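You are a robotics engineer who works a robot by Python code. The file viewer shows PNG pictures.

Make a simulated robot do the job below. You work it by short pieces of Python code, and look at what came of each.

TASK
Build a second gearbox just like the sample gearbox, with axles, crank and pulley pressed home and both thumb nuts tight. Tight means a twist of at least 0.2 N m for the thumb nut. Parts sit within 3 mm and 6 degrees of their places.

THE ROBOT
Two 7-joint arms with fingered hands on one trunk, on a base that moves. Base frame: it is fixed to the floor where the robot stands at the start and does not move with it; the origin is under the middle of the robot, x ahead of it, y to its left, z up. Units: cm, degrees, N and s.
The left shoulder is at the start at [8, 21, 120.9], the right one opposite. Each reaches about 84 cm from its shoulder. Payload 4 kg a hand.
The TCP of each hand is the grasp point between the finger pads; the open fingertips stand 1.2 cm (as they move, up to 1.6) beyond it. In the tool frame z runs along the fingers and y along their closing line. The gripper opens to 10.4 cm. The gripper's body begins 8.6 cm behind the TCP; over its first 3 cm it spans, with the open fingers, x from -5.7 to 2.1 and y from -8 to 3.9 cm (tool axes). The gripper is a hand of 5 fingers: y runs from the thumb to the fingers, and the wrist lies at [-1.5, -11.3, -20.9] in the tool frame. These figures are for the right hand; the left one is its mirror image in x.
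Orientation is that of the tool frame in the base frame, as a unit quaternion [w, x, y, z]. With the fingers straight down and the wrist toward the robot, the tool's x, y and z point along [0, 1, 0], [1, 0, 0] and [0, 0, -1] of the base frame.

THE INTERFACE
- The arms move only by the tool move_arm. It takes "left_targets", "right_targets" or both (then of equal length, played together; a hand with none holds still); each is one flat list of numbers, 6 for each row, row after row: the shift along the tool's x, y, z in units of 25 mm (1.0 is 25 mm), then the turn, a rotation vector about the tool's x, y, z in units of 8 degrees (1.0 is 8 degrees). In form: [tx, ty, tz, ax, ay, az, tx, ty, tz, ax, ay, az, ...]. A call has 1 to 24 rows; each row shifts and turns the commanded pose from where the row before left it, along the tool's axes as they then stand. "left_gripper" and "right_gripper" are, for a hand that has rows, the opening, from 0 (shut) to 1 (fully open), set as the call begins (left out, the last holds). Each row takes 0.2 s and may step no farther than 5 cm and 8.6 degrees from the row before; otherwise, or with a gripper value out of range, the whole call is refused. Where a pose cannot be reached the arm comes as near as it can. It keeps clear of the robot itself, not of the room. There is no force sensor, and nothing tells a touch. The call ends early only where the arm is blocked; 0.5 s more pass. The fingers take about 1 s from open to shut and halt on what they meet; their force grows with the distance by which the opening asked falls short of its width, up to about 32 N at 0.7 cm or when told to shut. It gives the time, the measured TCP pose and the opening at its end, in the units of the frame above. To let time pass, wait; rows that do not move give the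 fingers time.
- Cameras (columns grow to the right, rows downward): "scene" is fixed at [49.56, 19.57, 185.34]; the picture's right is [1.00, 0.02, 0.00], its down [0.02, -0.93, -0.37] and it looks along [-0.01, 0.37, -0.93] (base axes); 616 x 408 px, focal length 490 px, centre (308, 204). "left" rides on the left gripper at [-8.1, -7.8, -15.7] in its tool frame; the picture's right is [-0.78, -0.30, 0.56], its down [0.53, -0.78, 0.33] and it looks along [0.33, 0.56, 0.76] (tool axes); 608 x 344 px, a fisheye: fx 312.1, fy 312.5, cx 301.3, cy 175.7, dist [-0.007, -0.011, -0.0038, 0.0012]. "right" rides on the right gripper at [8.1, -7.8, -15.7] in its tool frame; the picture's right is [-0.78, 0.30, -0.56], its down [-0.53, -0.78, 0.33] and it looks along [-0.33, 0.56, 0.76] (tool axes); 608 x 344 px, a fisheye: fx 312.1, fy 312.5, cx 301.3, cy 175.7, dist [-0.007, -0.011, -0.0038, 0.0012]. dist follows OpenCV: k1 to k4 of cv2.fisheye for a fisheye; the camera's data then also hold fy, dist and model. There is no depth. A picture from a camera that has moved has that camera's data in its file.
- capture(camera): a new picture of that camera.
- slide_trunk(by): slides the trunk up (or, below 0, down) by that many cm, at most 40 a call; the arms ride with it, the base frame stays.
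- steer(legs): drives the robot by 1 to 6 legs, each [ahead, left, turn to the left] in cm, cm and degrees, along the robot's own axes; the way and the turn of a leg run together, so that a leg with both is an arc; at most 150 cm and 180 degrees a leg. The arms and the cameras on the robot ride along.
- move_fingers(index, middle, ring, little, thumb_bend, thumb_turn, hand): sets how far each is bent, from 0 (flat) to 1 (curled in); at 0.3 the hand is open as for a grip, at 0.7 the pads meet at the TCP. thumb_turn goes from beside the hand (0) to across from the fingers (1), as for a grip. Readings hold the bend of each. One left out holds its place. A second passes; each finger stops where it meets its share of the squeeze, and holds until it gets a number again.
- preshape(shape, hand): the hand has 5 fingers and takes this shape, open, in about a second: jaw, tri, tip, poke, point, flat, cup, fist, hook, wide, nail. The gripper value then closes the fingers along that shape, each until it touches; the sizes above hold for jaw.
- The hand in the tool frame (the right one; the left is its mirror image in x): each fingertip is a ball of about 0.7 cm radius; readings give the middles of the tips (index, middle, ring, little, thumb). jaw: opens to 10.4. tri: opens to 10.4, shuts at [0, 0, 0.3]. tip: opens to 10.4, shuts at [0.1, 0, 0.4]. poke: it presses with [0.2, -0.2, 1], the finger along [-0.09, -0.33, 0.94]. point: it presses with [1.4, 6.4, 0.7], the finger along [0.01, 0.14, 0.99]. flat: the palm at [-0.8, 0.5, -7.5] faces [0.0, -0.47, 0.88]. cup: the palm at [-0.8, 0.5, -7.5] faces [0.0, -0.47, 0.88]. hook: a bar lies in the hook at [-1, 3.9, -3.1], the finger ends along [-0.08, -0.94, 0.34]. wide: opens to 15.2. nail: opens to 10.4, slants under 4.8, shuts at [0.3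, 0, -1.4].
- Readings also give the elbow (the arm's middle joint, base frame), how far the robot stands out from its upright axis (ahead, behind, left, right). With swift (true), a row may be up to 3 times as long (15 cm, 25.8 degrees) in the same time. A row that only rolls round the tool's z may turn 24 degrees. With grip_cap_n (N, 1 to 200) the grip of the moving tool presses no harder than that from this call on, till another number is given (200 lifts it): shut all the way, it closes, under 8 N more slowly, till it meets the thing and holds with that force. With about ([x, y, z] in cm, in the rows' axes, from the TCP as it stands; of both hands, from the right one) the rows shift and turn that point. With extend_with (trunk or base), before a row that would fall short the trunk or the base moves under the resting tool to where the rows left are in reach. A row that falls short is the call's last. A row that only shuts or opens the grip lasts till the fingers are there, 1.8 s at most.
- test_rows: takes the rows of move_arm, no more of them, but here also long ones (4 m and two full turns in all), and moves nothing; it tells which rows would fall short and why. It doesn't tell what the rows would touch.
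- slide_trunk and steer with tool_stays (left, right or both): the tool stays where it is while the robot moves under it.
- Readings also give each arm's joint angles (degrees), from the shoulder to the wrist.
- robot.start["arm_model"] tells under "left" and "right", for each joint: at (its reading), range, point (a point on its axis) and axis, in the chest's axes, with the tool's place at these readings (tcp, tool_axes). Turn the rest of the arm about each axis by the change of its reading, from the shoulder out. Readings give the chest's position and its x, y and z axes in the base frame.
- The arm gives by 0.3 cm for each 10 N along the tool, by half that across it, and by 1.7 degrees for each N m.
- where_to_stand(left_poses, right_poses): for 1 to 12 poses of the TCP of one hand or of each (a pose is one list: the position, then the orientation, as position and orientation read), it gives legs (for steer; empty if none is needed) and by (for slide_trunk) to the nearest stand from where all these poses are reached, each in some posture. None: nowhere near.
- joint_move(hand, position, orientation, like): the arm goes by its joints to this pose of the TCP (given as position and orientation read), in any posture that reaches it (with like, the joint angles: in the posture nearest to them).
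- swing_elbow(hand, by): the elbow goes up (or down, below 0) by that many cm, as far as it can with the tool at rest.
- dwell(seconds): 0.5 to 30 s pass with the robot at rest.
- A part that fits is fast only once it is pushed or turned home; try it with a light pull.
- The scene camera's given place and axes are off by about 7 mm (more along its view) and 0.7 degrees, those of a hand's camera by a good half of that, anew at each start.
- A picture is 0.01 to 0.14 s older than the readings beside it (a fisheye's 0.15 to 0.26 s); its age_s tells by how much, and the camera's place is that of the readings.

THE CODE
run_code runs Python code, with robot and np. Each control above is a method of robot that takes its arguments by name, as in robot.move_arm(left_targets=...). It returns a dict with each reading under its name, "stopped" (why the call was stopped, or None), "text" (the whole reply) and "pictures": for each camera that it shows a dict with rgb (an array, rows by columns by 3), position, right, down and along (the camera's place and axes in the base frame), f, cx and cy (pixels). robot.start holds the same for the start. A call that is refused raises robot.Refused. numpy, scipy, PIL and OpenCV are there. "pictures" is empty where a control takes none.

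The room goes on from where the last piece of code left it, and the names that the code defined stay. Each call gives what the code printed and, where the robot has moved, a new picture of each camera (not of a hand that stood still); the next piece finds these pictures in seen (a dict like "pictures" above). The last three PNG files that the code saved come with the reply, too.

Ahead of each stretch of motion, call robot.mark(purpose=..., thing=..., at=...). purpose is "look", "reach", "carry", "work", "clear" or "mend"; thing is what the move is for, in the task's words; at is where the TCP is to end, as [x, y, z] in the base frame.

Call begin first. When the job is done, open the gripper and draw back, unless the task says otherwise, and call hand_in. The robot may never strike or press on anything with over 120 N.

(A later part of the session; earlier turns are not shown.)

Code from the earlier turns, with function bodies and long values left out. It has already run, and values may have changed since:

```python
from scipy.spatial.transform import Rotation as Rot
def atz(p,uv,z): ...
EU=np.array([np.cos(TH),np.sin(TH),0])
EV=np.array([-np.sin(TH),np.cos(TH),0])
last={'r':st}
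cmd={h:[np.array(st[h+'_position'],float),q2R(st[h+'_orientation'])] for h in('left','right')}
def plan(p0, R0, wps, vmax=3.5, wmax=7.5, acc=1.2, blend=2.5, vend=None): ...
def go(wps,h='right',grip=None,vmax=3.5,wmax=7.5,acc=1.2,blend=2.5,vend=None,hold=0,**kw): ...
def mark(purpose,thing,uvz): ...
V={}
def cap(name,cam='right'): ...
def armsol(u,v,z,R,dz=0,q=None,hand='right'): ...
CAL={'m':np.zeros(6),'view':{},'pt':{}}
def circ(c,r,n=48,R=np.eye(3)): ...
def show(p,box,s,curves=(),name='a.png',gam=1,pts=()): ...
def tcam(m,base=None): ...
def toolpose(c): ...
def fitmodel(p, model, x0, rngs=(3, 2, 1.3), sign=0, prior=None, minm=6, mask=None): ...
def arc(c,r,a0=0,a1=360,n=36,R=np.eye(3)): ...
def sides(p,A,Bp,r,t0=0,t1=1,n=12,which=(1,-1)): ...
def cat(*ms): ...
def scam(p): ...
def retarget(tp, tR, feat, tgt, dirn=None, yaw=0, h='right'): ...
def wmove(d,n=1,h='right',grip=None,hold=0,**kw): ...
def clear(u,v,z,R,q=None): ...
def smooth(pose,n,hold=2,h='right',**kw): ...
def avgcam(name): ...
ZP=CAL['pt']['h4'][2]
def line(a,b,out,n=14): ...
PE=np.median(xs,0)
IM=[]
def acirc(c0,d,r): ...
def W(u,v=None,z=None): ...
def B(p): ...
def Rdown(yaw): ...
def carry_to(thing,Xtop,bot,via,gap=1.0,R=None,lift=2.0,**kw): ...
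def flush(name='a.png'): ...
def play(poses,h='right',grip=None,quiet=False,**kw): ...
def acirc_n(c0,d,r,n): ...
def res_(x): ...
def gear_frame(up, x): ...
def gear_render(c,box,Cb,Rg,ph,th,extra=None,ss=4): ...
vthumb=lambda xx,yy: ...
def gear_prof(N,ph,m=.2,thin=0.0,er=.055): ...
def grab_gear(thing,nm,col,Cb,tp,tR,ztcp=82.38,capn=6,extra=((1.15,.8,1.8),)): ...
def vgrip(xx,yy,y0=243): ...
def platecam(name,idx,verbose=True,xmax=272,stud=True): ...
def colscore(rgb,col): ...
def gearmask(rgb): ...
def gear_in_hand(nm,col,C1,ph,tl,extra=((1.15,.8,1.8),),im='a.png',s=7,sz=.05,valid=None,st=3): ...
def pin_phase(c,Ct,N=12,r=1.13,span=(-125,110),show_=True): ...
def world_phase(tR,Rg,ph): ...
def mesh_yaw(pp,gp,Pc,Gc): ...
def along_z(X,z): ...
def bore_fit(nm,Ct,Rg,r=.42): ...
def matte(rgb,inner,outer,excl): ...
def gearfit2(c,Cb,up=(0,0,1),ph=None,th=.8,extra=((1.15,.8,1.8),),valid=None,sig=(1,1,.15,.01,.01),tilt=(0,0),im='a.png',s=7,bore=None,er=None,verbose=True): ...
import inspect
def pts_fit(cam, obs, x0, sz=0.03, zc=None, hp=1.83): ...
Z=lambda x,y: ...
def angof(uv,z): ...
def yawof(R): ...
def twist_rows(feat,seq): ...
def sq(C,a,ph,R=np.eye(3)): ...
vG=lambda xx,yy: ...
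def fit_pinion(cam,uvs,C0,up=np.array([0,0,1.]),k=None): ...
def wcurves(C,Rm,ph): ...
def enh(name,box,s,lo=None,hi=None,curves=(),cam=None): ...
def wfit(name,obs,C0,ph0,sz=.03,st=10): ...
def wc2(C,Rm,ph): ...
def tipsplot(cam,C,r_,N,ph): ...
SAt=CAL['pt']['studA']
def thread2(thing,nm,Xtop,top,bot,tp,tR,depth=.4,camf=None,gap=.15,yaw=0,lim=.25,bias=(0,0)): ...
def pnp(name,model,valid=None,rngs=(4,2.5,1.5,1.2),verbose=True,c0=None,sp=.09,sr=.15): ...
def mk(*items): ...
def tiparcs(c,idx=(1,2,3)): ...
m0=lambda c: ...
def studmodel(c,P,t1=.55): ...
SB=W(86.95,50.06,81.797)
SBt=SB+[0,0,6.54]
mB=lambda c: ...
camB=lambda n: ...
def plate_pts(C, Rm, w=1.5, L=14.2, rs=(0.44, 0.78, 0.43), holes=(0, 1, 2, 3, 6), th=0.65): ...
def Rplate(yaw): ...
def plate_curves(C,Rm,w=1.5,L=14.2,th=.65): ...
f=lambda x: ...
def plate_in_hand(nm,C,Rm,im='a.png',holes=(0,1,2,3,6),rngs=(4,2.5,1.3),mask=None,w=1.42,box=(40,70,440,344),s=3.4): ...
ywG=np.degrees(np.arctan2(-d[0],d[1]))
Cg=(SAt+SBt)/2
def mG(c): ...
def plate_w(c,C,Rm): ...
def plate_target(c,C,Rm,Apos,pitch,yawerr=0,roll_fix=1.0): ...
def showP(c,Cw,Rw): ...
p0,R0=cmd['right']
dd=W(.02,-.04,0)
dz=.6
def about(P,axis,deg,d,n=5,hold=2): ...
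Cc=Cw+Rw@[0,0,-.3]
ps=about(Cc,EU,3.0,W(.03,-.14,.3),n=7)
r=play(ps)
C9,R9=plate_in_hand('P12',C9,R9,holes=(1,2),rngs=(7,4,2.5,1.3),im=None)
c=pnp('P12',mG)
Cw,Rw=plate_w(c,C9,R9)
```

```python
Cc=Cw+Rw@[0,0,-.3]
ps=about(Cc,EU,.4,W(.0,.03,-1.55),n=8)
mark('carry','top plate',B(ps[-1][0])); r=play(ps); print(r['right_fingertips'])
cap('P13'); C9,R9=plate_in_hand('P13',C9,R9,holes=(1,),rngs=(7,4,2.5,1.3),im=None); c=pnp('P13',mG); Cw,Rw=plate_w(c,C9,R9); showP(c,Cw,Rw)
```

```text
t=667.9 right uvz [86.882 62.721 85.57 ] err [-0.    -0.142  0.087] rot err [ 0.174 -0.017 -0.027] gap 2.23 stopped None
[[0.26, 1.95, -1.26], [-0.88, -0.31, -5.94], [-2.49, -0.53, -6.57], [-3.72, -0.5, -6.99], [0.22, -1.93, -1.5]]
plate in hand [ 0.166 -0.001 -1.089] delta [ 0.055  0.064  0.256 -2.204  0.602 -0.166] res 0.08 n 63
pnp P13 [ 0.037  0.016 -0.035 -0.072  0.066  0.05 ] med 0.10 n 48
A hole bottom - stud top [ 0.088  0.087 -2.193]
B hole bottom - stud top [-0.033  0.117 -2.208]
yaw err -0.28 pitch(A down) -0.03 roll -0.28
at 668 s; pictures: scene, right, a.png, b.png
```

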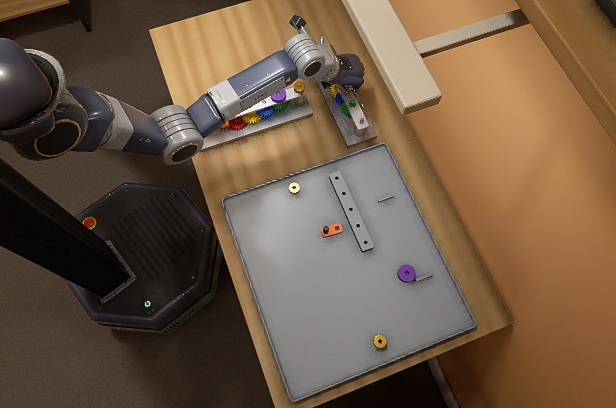

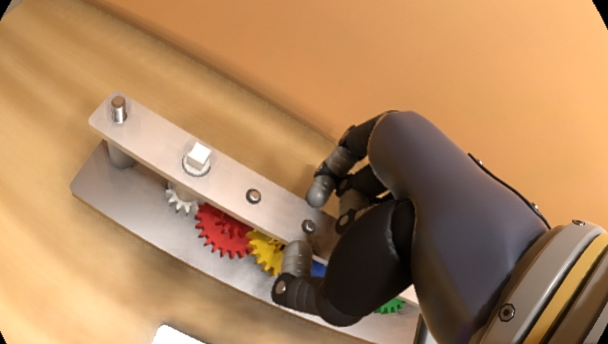

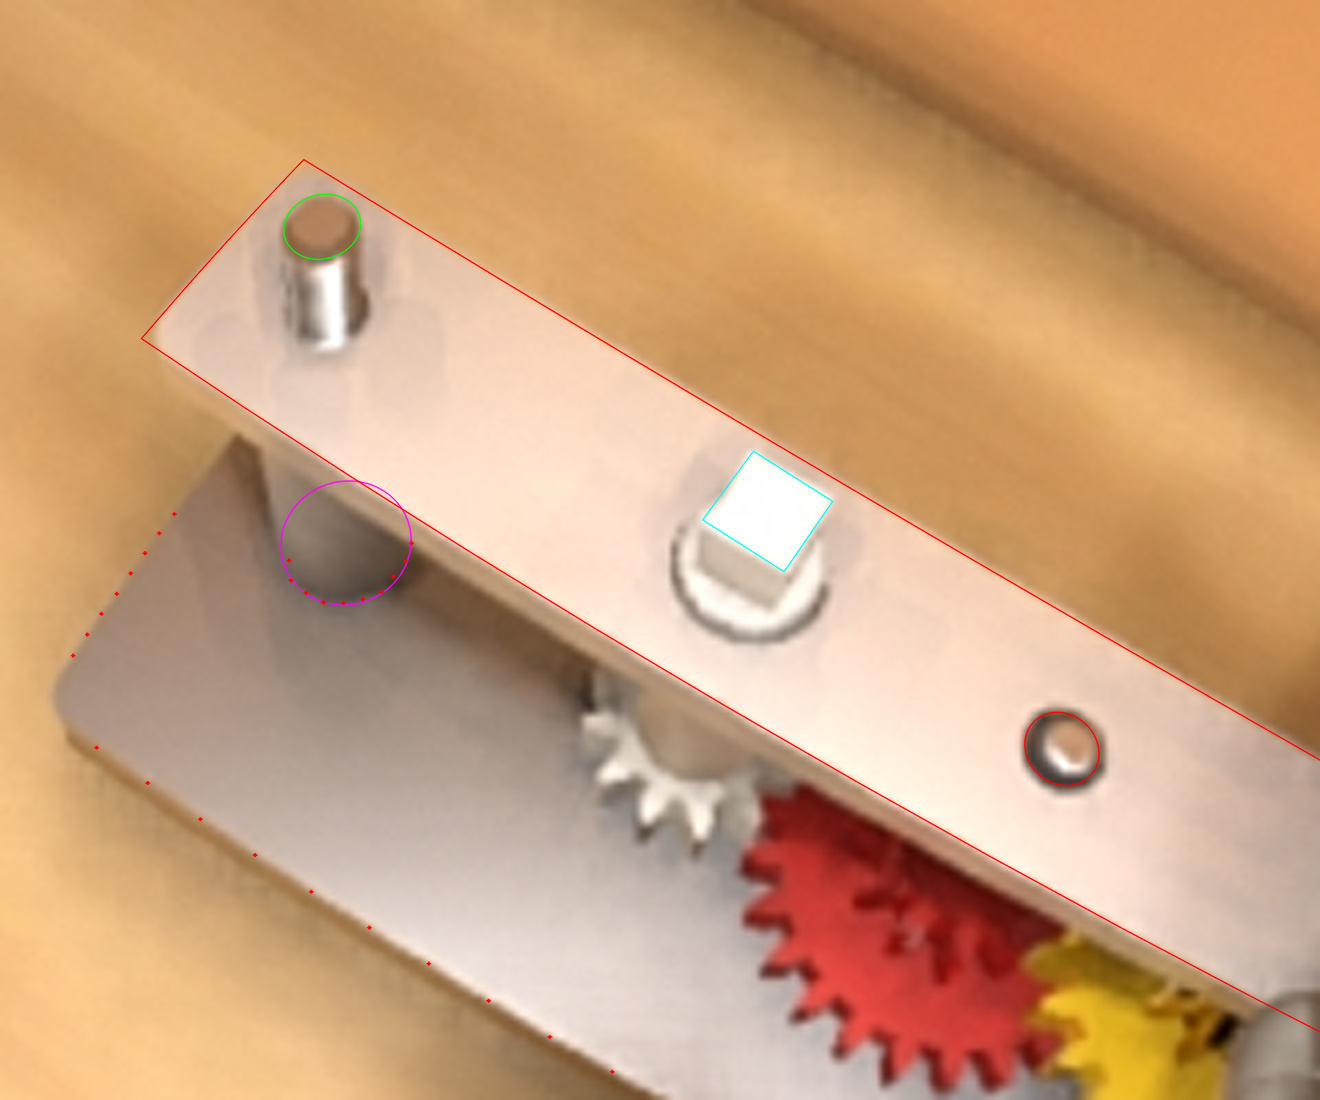

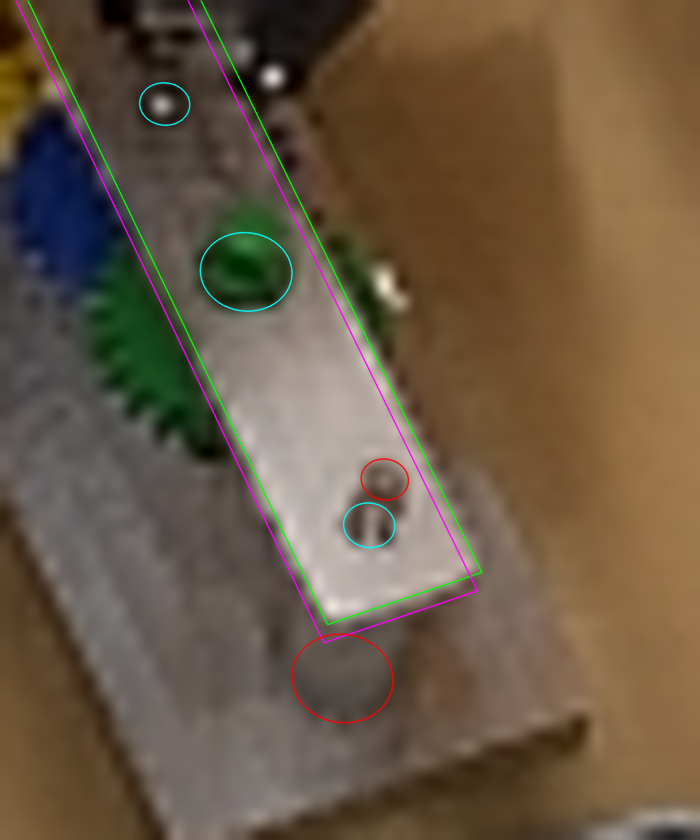

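```python
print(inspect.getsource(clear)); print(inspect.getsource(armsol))
for nm_,S in (('A',SAt),('B',SBt)):
    s=B(S); q=None
    for rng in (range(0,130,15),range(0,-150,-15)):
        q=None
        for yw in rng:
            o=armsol(s[0],s[1],89.0,Rdown(yw),q=q); q=o[0]
            try: cl=clear(s[0],s[1],89.0,Rdown(yw),q)
            except Exception as ex: cl=ex
            print(nm_,yw,q.round(0),'err %.2f'%o[1],cl if not isinstance(cl,tuple) else cl[:2])
```

```text
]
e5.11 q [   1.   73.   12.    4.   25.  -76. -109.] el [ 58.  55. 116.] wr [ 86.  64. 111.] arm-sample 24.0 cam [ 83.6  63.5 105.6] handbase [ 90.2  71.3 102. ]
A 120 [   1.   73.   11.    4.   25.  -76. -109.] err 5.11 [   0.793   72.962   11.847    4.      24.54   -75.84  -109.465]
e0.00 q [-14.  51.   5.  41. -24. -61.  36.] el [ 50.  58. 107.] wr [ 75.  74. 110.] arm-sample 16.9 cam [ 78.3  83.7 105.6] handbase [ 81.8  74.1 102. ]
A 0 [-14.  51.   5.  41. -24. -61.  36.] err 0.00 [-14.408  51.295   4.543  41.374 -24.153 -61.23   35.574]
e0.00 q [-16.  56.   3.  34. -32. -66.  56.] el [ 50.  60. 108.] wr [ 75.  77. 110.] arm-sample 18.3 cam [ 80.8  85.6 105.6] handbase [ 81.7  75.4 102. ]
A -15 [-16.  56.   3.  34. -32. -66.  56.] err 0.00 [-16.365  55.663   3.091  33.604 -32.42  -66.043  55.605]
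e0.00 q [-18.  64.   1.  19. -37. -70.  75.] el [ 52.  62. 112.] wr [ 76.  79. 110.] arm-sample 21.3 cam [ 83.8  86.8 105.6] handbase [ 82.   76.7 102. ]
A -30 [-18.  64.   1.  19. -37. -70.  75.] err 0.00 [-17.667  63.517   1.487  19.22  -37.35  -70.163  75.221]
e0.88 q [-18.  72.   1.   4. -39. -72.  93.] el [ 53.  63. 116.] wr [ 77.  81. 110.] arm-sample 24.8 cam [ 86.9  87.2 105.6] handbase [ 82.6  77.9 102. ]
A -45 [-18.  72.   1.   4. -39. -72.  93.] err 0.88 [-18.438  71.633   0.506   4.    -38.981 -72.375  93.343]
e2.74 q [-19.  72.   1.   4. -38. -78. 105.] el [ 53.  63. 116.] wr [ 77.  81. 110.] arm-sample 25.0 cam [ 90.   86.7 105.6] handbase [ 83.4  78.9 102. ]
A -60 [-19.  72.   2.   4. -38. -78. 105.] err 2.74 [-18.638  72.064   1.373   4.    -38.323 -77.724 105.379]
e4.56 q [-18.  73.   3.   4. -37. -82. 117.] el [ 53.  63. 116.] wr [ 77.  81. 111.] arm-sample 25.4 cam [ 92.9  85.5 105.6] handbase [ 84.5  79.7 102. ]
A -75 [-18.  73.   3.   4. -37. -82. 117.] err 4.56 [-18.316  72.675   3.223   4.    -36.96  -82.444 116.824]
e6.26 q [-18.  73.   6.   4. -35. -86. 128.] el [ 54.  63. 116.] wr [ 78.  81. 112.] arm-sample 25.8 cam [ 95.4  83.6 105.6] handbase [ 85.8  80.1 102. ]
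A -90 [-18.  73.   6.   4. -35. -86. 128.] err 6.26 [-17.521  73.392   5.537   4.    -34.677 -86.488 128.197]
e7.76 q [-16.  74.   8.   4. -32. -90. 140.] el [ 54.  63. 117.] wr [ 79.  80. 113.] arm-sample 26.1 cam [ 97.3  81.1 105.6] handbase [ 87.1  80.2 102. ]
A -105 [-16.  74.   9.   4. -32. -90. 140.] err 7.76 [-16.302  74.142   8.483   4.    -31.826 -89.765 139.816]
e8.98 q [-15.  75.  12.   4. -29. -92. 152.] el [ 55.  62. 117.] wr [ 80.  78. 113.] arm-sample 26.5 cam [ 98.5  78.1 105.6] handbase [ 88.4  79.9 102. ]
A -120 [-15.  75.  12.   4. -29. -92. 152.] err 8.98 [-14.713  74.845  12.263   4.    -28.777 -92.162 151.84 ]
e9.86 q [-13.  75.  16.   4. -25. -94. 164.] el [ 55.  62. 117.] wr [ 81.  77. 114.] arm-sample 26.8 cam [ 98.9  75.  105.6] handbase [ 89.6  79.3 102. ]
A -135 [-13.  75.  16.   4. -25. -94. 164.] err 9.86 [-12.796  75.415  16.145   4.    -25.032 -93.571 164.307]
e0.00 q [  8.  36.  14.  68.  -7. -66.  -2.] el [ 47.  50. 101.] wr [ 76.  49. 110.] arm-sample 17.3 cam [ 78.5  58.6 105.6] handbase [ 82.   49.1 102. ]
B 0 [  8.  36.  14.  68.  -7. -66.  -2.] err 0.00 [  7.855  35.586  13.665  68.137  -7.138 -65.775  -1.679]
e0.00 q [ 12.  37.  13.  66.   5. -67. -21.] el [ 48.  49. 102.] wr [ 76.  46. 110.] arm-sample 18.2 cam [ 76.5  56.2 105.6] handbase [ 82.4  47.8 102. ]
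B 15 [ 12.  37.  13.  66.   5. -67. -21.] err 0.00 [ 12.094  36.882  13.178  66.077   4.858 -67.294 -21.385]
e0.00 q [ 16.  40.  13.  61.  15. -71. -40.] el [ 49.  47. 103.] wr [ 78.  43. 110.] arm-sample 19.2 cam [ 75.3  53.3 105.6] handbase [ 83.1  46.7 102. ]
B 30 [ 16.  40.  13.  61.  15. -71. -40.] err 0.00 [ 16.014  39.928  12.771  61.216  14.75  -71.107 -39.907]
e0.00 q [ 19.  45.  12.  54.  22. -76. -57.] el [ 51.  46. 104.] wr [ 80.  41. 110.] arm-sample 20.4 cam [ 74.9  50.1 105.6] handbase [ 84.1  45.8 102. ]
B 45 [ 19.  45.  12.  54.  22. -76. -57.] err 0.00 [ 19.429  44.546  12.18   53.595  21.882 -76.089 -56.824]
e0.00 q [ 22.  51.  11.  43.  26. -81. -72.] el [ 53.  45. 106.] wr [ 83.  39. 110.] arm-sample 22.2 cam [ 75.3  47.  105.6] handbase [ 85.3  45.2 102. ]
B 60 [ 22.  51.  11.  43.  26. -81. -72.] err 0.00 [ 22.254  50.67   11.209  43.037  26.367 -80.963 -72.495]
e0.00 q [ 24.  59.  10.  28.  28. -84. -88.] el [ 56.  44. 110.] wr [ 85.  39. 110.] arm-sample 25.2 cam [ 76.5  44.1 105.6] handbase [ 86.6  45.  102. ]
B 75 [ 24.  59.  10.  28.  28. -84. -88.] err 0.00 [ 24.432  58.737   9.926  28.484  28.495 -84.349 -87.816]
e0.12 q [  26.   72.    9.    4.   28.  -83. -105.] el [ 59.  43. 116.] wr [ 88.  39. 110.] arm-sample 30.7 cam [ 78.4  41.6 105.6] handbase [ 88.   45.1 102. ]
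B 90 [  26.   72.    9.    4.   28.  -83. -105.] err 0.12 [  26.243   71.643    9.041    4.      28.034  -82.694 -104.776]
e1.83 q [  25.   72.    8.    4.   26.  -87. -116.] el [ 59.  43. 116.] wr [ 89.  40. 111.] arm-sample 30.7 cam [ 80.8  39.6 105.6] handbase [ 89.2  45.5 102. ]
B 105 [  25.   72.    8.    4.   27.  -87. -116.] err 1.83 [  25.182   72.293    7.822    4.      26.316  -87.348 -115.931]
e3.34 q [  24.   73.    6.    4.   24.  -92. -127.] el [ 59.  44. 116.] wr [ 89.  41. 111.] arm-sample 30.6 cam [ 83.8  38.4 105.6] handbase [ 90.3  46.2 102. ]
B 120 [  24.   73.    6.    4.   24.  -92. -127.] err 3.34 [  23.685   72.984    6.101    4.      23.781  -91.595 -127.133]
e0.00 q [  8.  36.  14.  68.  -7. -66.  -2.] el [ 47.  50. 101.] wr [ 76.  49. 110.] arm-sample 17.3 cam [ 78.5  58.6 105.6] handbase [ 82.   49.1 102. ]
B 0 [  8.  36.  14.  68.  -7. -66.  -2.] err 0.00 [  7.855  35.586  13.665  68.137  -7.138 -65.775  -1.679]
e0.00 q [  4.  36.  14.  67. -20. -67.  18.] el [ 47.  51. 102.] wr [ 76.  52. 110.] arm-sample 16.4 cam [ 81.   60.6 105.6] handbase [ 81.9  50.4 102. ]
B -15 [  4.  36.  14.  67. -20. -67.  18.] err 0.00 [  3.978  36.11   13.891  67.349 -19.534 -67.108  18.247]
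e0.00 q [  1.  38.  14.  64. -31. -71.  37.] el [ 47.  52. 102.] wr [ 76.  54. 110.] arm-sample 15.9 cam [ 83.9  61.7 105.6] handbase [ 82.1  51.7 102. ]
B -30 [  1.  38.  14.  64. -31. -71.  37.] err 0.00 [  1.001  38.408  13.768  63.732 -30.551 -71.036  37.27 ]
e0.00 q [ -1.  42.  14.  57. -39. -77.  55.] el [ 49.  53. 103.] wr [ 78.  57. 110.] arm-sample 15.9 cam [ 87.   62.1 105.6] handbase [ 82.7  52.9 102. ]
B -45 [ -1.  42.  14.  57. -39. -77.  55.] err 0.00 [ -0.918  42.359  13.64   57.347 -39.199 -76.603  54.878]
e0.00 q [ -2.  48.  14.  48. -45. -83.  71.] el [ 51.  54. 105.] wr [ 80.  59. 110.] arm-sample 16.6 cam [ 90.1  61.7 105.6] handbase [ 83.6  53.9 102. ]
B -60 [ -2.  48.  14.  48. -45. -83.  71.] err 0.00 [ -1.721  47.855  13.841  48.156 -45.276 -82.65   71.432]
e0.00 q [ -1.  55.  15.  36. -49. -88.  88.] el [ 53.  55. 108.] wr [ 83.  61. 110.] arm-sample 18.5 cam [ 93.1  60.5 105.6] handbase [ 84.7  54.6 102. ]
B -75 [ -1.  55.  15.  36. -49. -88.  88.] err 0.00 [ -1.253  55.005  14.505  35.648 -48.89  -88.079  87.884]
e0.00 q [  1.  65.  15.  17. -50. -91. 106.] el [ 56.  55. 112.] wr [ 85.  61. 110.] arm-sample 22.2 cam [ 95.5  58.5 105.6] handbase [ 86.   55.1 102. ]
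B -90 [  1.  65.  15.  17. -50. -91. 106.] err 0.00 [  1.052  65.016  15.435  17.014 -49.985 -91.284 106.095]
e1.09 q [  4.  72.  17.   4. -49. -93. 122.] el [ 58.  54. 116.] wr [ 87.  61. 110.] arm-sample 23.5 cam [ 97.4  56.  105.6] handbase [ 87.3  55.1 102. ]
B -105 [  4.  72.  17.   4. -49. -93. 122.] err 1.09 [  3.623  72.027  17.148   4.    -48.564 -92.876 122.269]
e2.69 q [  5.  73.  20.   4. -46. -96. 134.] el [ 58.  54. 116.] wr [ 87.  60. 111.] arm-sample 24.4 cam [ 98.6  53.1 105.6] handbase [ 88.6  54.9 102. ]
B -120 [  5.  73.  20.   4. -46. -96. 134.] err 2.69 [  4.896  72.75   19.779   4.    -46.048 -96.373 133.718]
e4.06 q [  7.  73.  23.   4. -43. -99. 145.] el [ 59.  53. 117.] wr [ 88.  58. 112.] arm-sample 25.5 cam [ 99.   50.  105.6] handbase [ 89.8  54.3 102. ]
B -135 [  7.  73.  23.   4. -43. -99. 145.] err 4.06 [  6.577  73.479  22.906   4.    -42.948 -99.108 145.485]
at 668 s; pictures: none, as the robot has not moved
```

```python
t=B(cmd['right'][0]); mark('clear','top plate',(t[0],t[1],89.5))
r=wmove((0,0,-.1),1,quiet=True); r=wmove((0,0,0),1,grip=0.39,quiet=True); cap('P14')
ps=plan(*cmd['right'],[(W(t[0],t[1],89.3),Rdown(0))],1.5,3,.6,vend=1.0); r=play(ps+[ps[-1]],quiet=True); cap('P15')
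T=CAL['pt']['nut1']; e=B(T)+[-.2,.15,0]; e[2]=85.2
mark('reach','thumb nut',e); r=go([(t[0]-1.5,t[1]-2.5,90.3,0),(72,47,89,0),(e[0],e[1],e[2]+1.5,0),(*e,0)],vend=.3,quiet=True)
r=robot.preshape(shape='tri',hand='right'); last['r']=r
r=wmove((0,0,0),1,grip=0.4,hold=1)
cap('Q0'); c=avgcam('Q0'); tp,tR=toolpose(c)
show(c,(230,195,330,285),11,[circ(T,1.3),circ(T,.4),circ(T-[0,0,1.2],1.3)],name='a.png',gam=1)
show(V['P15'],(60,80,440,344),3.5,name='b.png',gam=.9)
```

```text
t=676.9 right uvz [66.781 42.013 85.26 ] err [ 0.033 -0.106  0.06 ] rot err [ 0.287 -0.221 -0.143] gap 4.18 stopped None
at 677 s; pictures: scene, right, a.png, b.png
```

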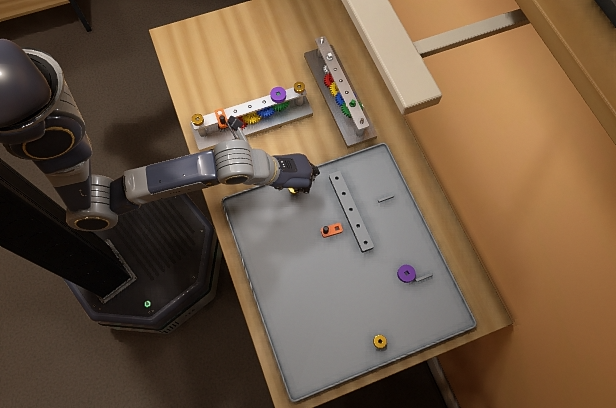

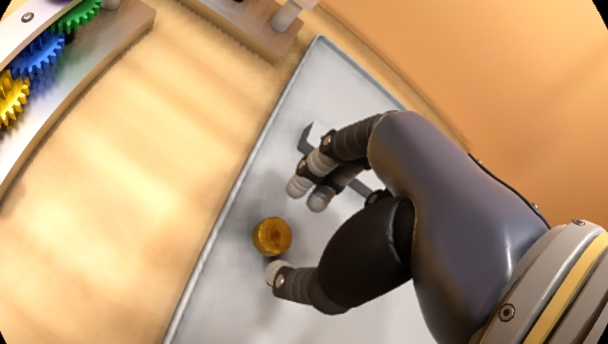

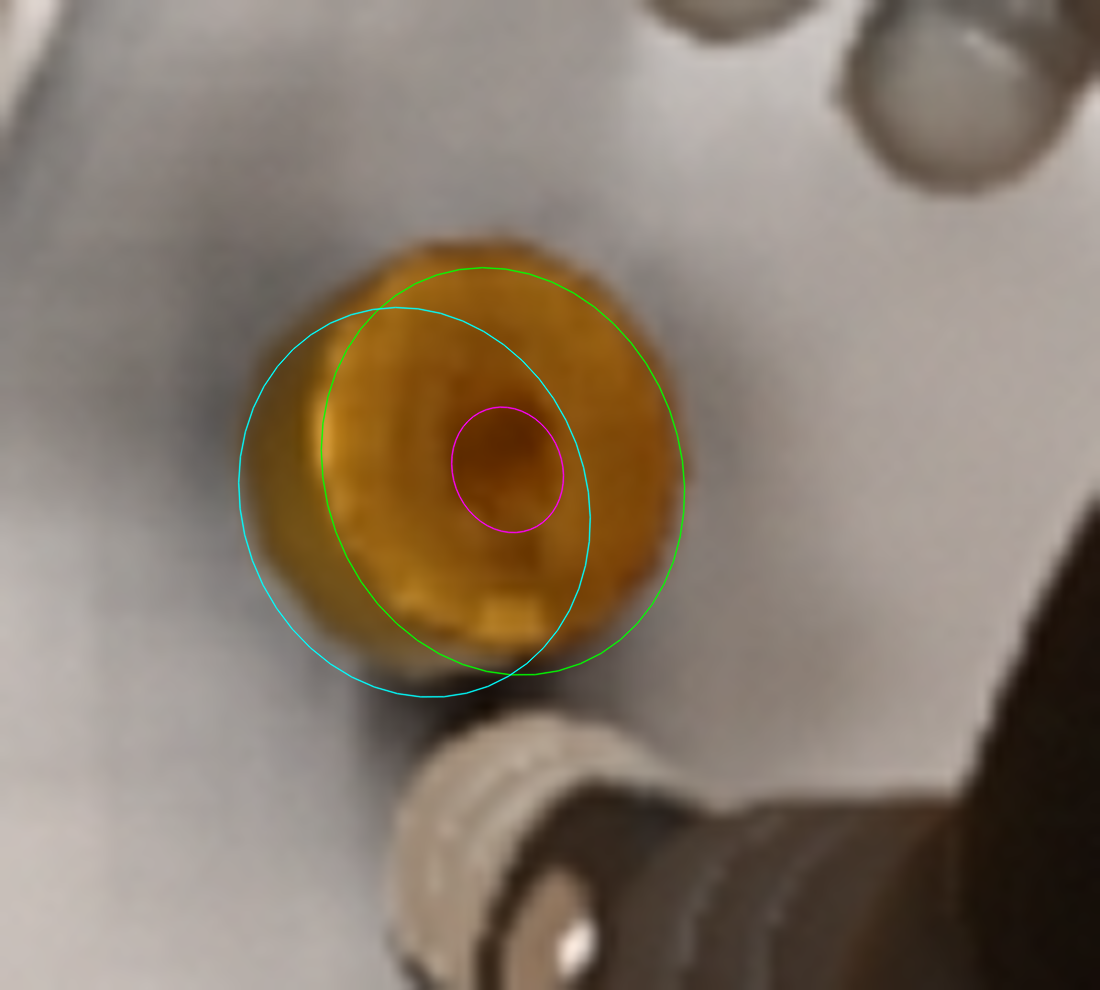

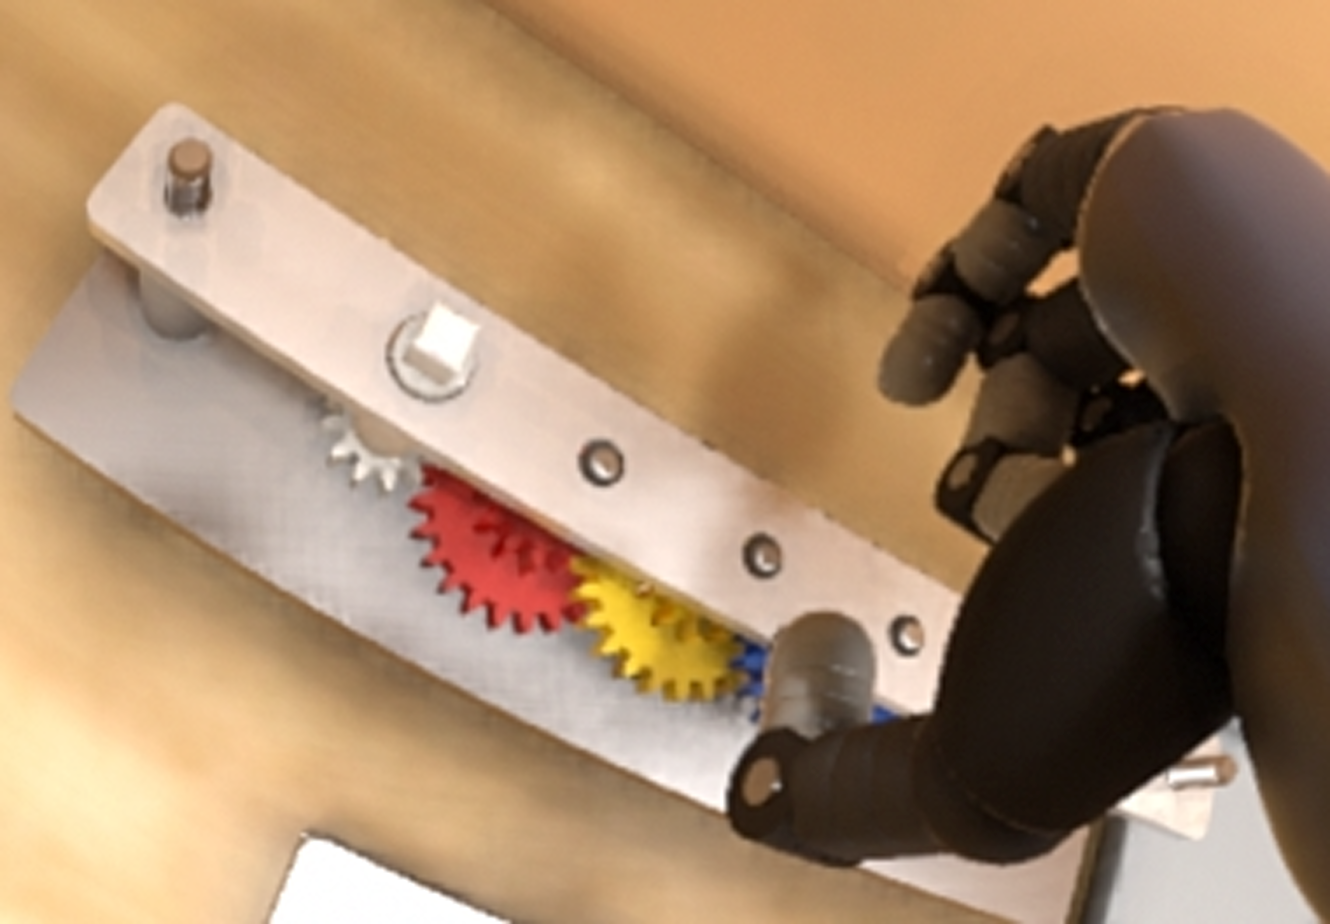

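```python
def nutsil(c,top,bot,r,n=14):
    ax=(top-bot)/np.linalg.norm(top-bot); v=c['position']-bot; v-=ax*(v@ax); v/=np.linalg.norm(v); R=np.c_[v,np.cross(ax,v),ax]
    return cat(arc(top,r,95,265,n,R),arc(bot,r,-85,85,n,R),sides(c,bot,top,r,.2,.8,3))
x,e,res=fitmodel(c,lambda x:nutsil(c,np.r_[x[:2],T[2]],np.r_[x[:2],T[2]-x[3]],x[2]),np.r_[T[:2]+W(.15,.05,0)[:2],1.32,1.15],sign=1,rngs=(4,2.5,1.3))
X=np.r_[x[:2],T[2]]; print(B(X),x[2:],res)
show(c,(240,205,305,270),14,[circ(X,x[2]),circ(X,.4),circ(X-[0,0,x[3]],x[2])],name='a.png',gam=.8,pts=e)
```

```text
[67.097 42.053 82.343] [1.321 1.071] 0.13253024605147998
at 677 s; pictures: a.png
```

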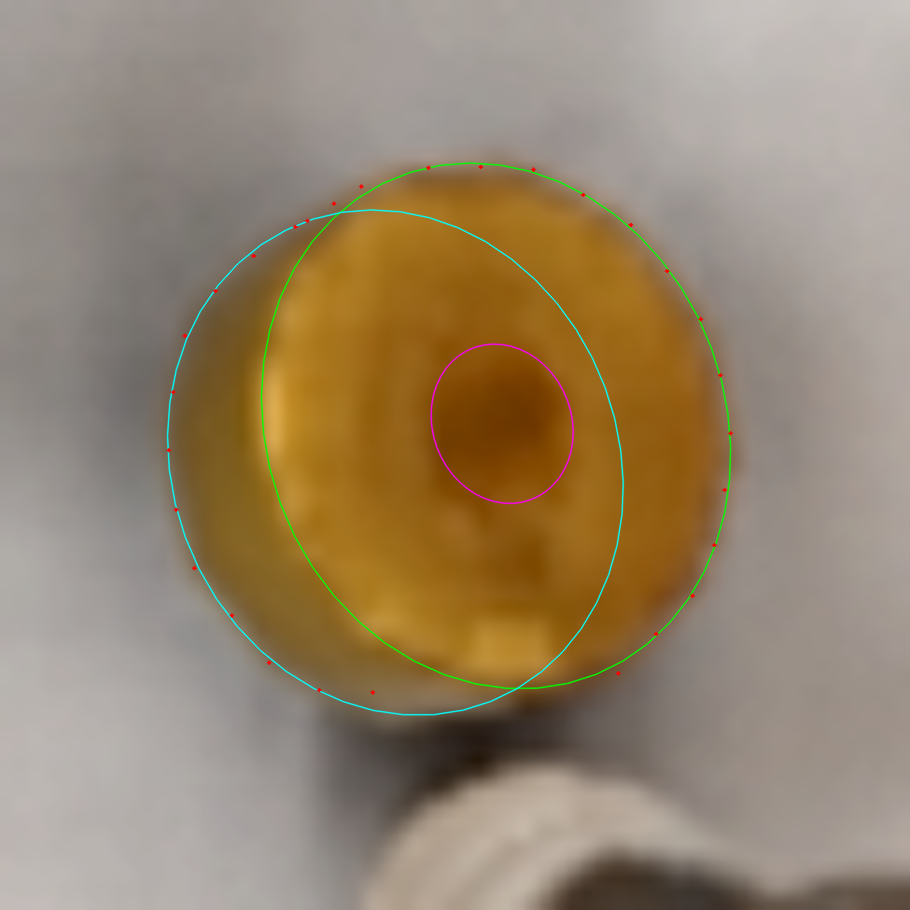

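```python
def nut_in_hand(nm,top,ax=np.array([0,0,1.]),im='a.png',tilt=True,mask=None,r=1.32,hh=1.08,rngs=(4,2.5,1.3)):
    q=tcam(CAL['m'],V[nm])
    def tb(x):
        a=np.r_[x[:2],top[2]]; d=np.r_[x[2:4],1.]; return a,a+hh*d/np.linalg.norm(d)
    x0=np.r_[top[:2],ax[:2]/ax[2]]
    x,e,res=fitmodel(q,lambda x:nutsil(q,*tb(x),r,20),x0,sign=1,rngs=rngs,mask=mask,prior=lambda x:(x-x0)[2:]/(.05 if tilt else .001))
    a,b=tb(x); d=(b-a)/hh; print('nut top',a,'axis',d,'res %.2f n %d'%(res,len(e)))
    o=show(q,(255,195,335,275),10,[acirc(a,d,r),acirc(a,d,.4),acirc(b,d,r)],im,pts=e,gam=.7)
    if im is None: IM.append(o)
    return a,d
fN=np.array([0,-.08,.38])
pz=retarget(tp,tR,fN,X-[0,0,.58]); mark('reach','thumb nut',B(pz[0])); r=smooth(pz,5,hold=2); cap('Q1o'); tp,tR=toolpose(avgcam('Q1o'))
a,d=nut_in_hand('Q1o',np.r_[fN[:2],tp[2]-X[2]],tilt=False,im=None,mask=lambda uv:uv[:,1]<250)
r=wmove((0,0,0),1,grip=0,grip_cap_n=8,hold=2); print(r['right_fingertips']); cap('Q1')
mN=lambda uv:((uv[:,0]<281)&(uv[:,1]>218)&(uv[:,1]<250))|((uv[:,0]>305)&(uv[:,1]>226)&(uv[:,1]<250))
topN,axN=nut_in_hand('Q1',a,tilt=False,im=None,mask=mN); flush()
```

```text
t=678.4 right uvz [67.199 42.006 82.1  ] err [ 0.083 -0.102  0.094] rot err [ 0.287 -0.221 -0.143] gap 4.19 stopped None
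nut top [-0.063 -0.137 -0.247] axis [0. 0. 1.] res 0.26 n 29
t=680.5 right uvz [67.182 41.991 82.11 ] err [ 0.066 -0.117  0.104] rot err [ 0.287 -0.221 -0.143] gap 1.87 stopped None
[[0.84, 1.6, 0.3], [-0.76, 1.5, 0.46], [-2.5, -0.66, -6.37], [-3.61, -0.83, -6.81], [-0.02, -1.93, 0.32]]
nut top [ 0.078  0.01  -0.247] axis [0. 0. 1.] res 0.18 n 16
at 681 s; pictures: scene, right, a.png
```

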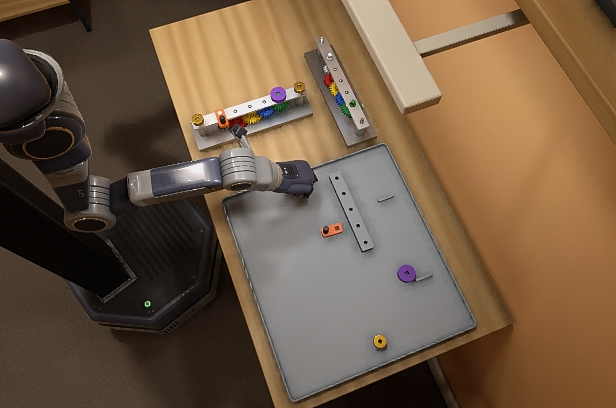

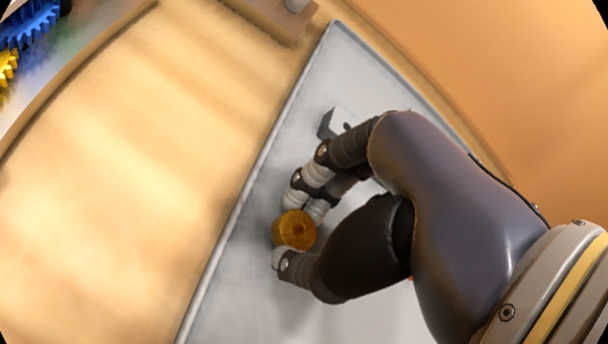

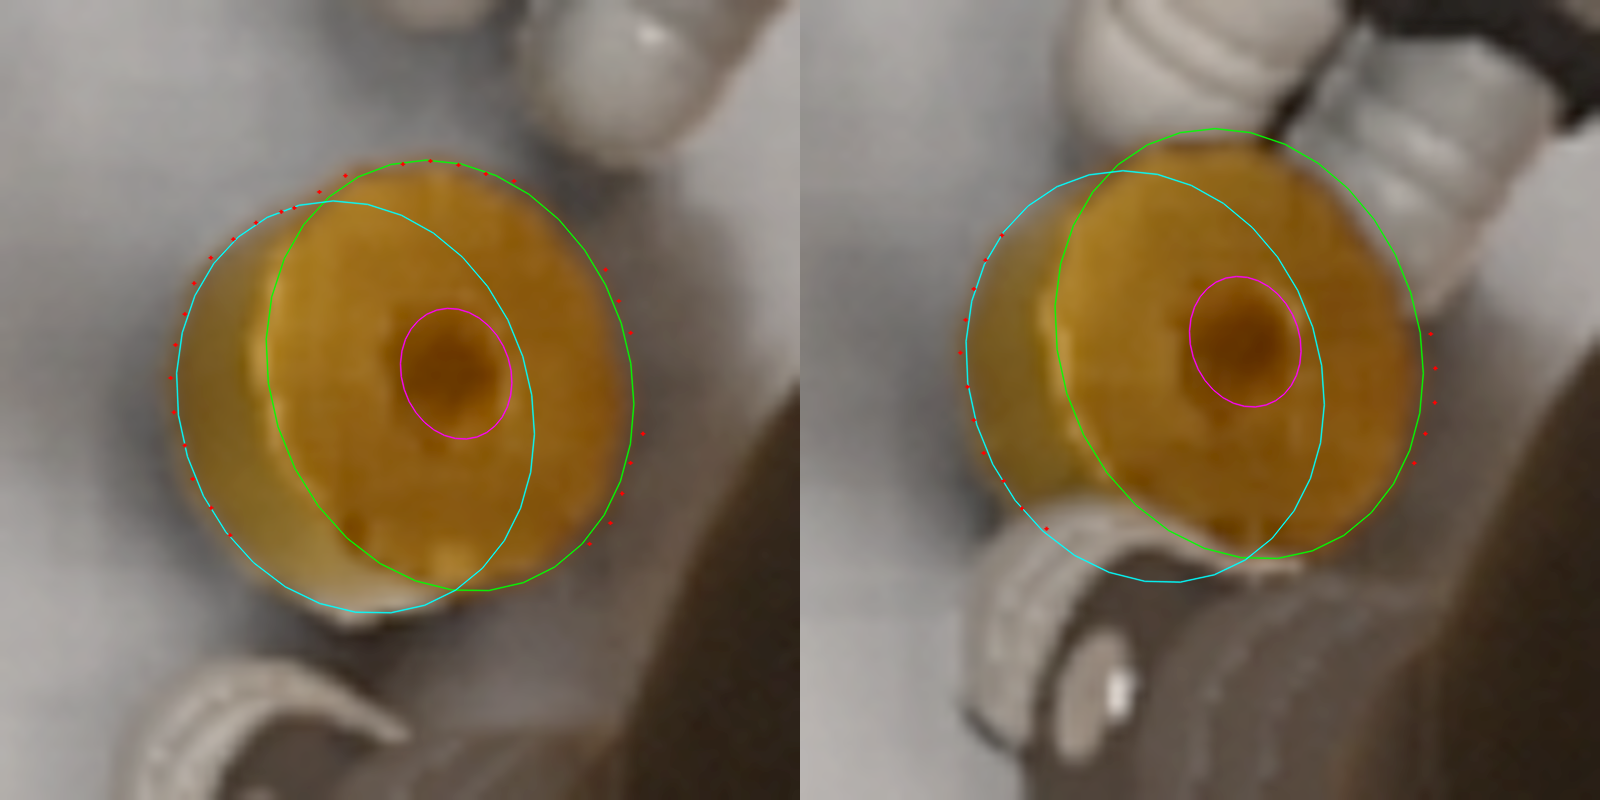

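```python
topN=np.array([.07,-.02,-.25]); botN=topN+[0,0,1.83]
carry_to('thumb nut',SBt,botN,[(69,42.5,87,8),(80,46,91.5,45)],gap=.8,R=Rdown(65),lift=2.0)
cap('Q2'); c=avgcam('Q2'); tp,tR=toolpose(c)
ZTP=86.8; Ctp=np.r_[Cg[:2],ZTP]; Rtp=Rplate(ywG)
def basecurve():
    o=np.array([W(82.92,47.72,ZP),W(82.75,77.3,ZP),W(90.79,77.34,ZP),W(90.95,47.76,ZP),W(82.92,47.72,ZP)]); return np.vstack([np.linspace(o[i],o[i+1],30) for i in range(4)])
show(c,(150,60,450,344),4,[(basecurve(),3),(circ(SBt,.39),4),(circ(SB,.88),4)]+plate_curves(Ctp,Rtp,1.4,14,.6)[:2],name='a.png',gam=.9)
```

```text
t=684.1 right uvz [87.001 50.043 90.77 ] err [ 0.15  -0.206  0.053] rot err [ 0.196  0.164 -0.322] gap 1.84 stopped None
[0.82, 1.65, 0.41] [-0.02, -1.94, 0.38]
at 684 s; pictures: scene, right, a.png
```

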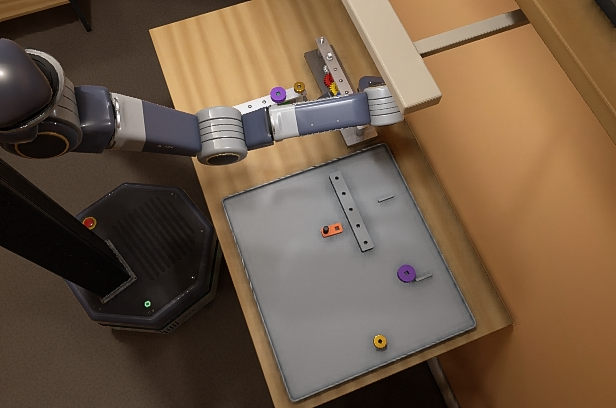

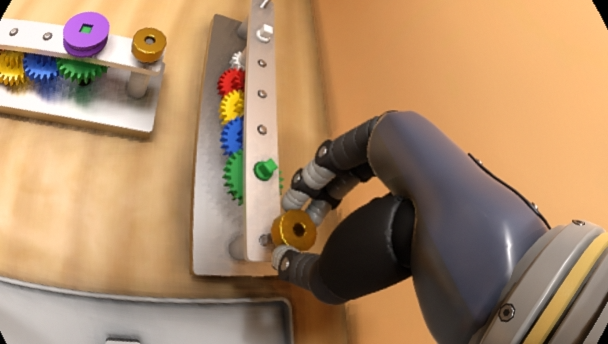

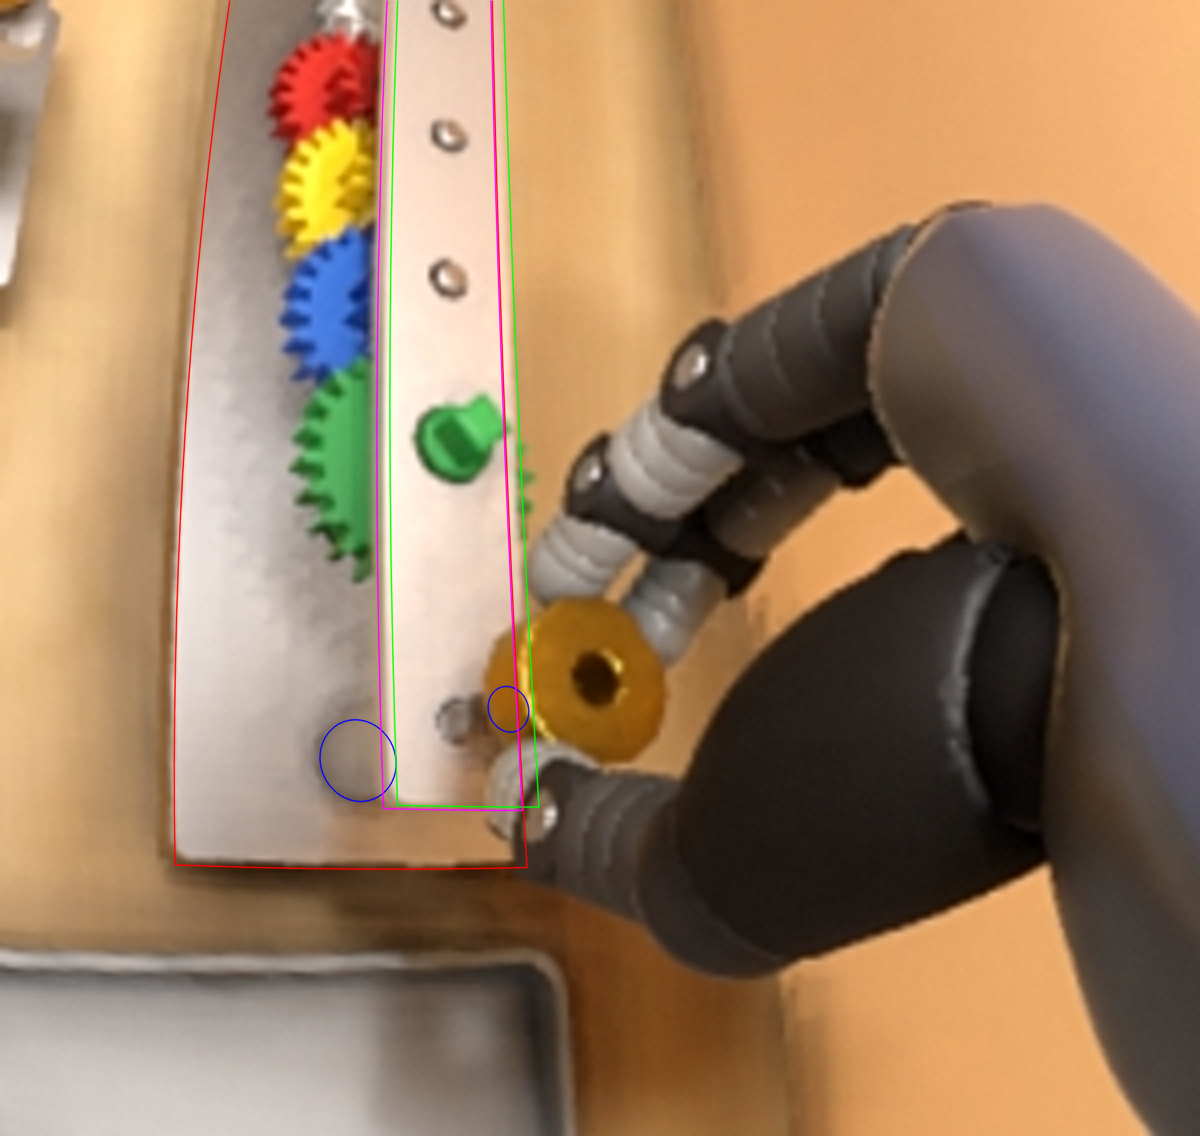

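```python
sp=scam(robot.capture(camera='scene')['pictures']['scene'])
for z in (100,110,120,130,140): print(z,B(np.ravel(atz(sp,np.array([403,108.]),z))),B(np.ravel(atz(sp,np.array([342,0.]),z))),B(np.ravel(atz(sp,np.array([441,96.]),z))))
show(sp,(300,0,520,160),5,name='b.png')
def handok(uv): return (uv[:,0]<266)|((uv[:,1]<165)&(uv[:,0]<290))|((uv[:,1]<105))
def tp_items(w=.5):
    P=lambda x,y,z=0:Ctp+Rtp@np.array([x,y,z])
    it=[(line(P(-13.3,-1.4),P(13.3,-1.4),-Rtp[:,1],40),w,0),(line(P(-13.3,1.4),P(13.3,1.4),Rtp[:,1],40),w*.5,0),(line(P(-14,-1),P(-14,1),-Rtp[:,0],6),w,0),(line(P(14,-1),P(14,1),Rtp[:,0],6),w,0)]
    for i in (1,2,3): it.append((arc(np.r_[CAL['pt']['h%d'%i][:2],ZTP],.44,0,360,12),w,1))
    return it
def base_items(w=.5):
    return [(line(W(82.92,48.5,ZP),W(82.747,76.3,ZP),-EU,36),w,0),(line(W(83.5,PE[4],ZP),W(85.3,PE[5],ZP),EV,6),w,0),(line(W(83.4,VE,ZP),W(85.6,VE+.02,ZP),-EV,6),w,0)]
VE=47.8
mT=lambda c:mk(*tp_items(),*base_items())
c=pnp('Q2',mT,valid=handok); tp,tR=toolpose(c)
show(c,(170,0,330,300),4.5,[(basecurve(),3),(circ(SBt,.39),4),(circ(np.r_[SB[:2],ZTP],.39),4)]+plate_curves(Ctp,Rtp,1.4,14,.6)[:1],name='a.png',gam=1,pts=CAL['e'])
print(B(tp+tR@botN-SBt))
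```

```text
100 [ 91.826  43.346 100.   ] [ 90.946  74.179 100.   ] [100.484  43.207 100.   ]
110 [ 87.323  38.195 110.   ] [ 86.546  65.454 110.   ] [ 94.978  38.072 110.   ]
120 [ 82.821  33.044 120.   ] [ 82.145  56.729 120.   ] [ 89.471  32.937 120.   ]
130 [ 78.318  27.893 130.   ] [ 77.745  48.003 130.   ] [ 83.965  27.802 130.   ]
140 [ 73.816  22.742 140.   ] [ 73.344  39.278 140.   ] [ 78.459  22.667 140.   ]
pnp Q2 [ 0.108  0.02  -0.066  0.04  -0.037 -0.055] med 0.18 n 153
[ 0.061 -0.039  0.983]
at 684 s; pictures: b.png, a.png
```

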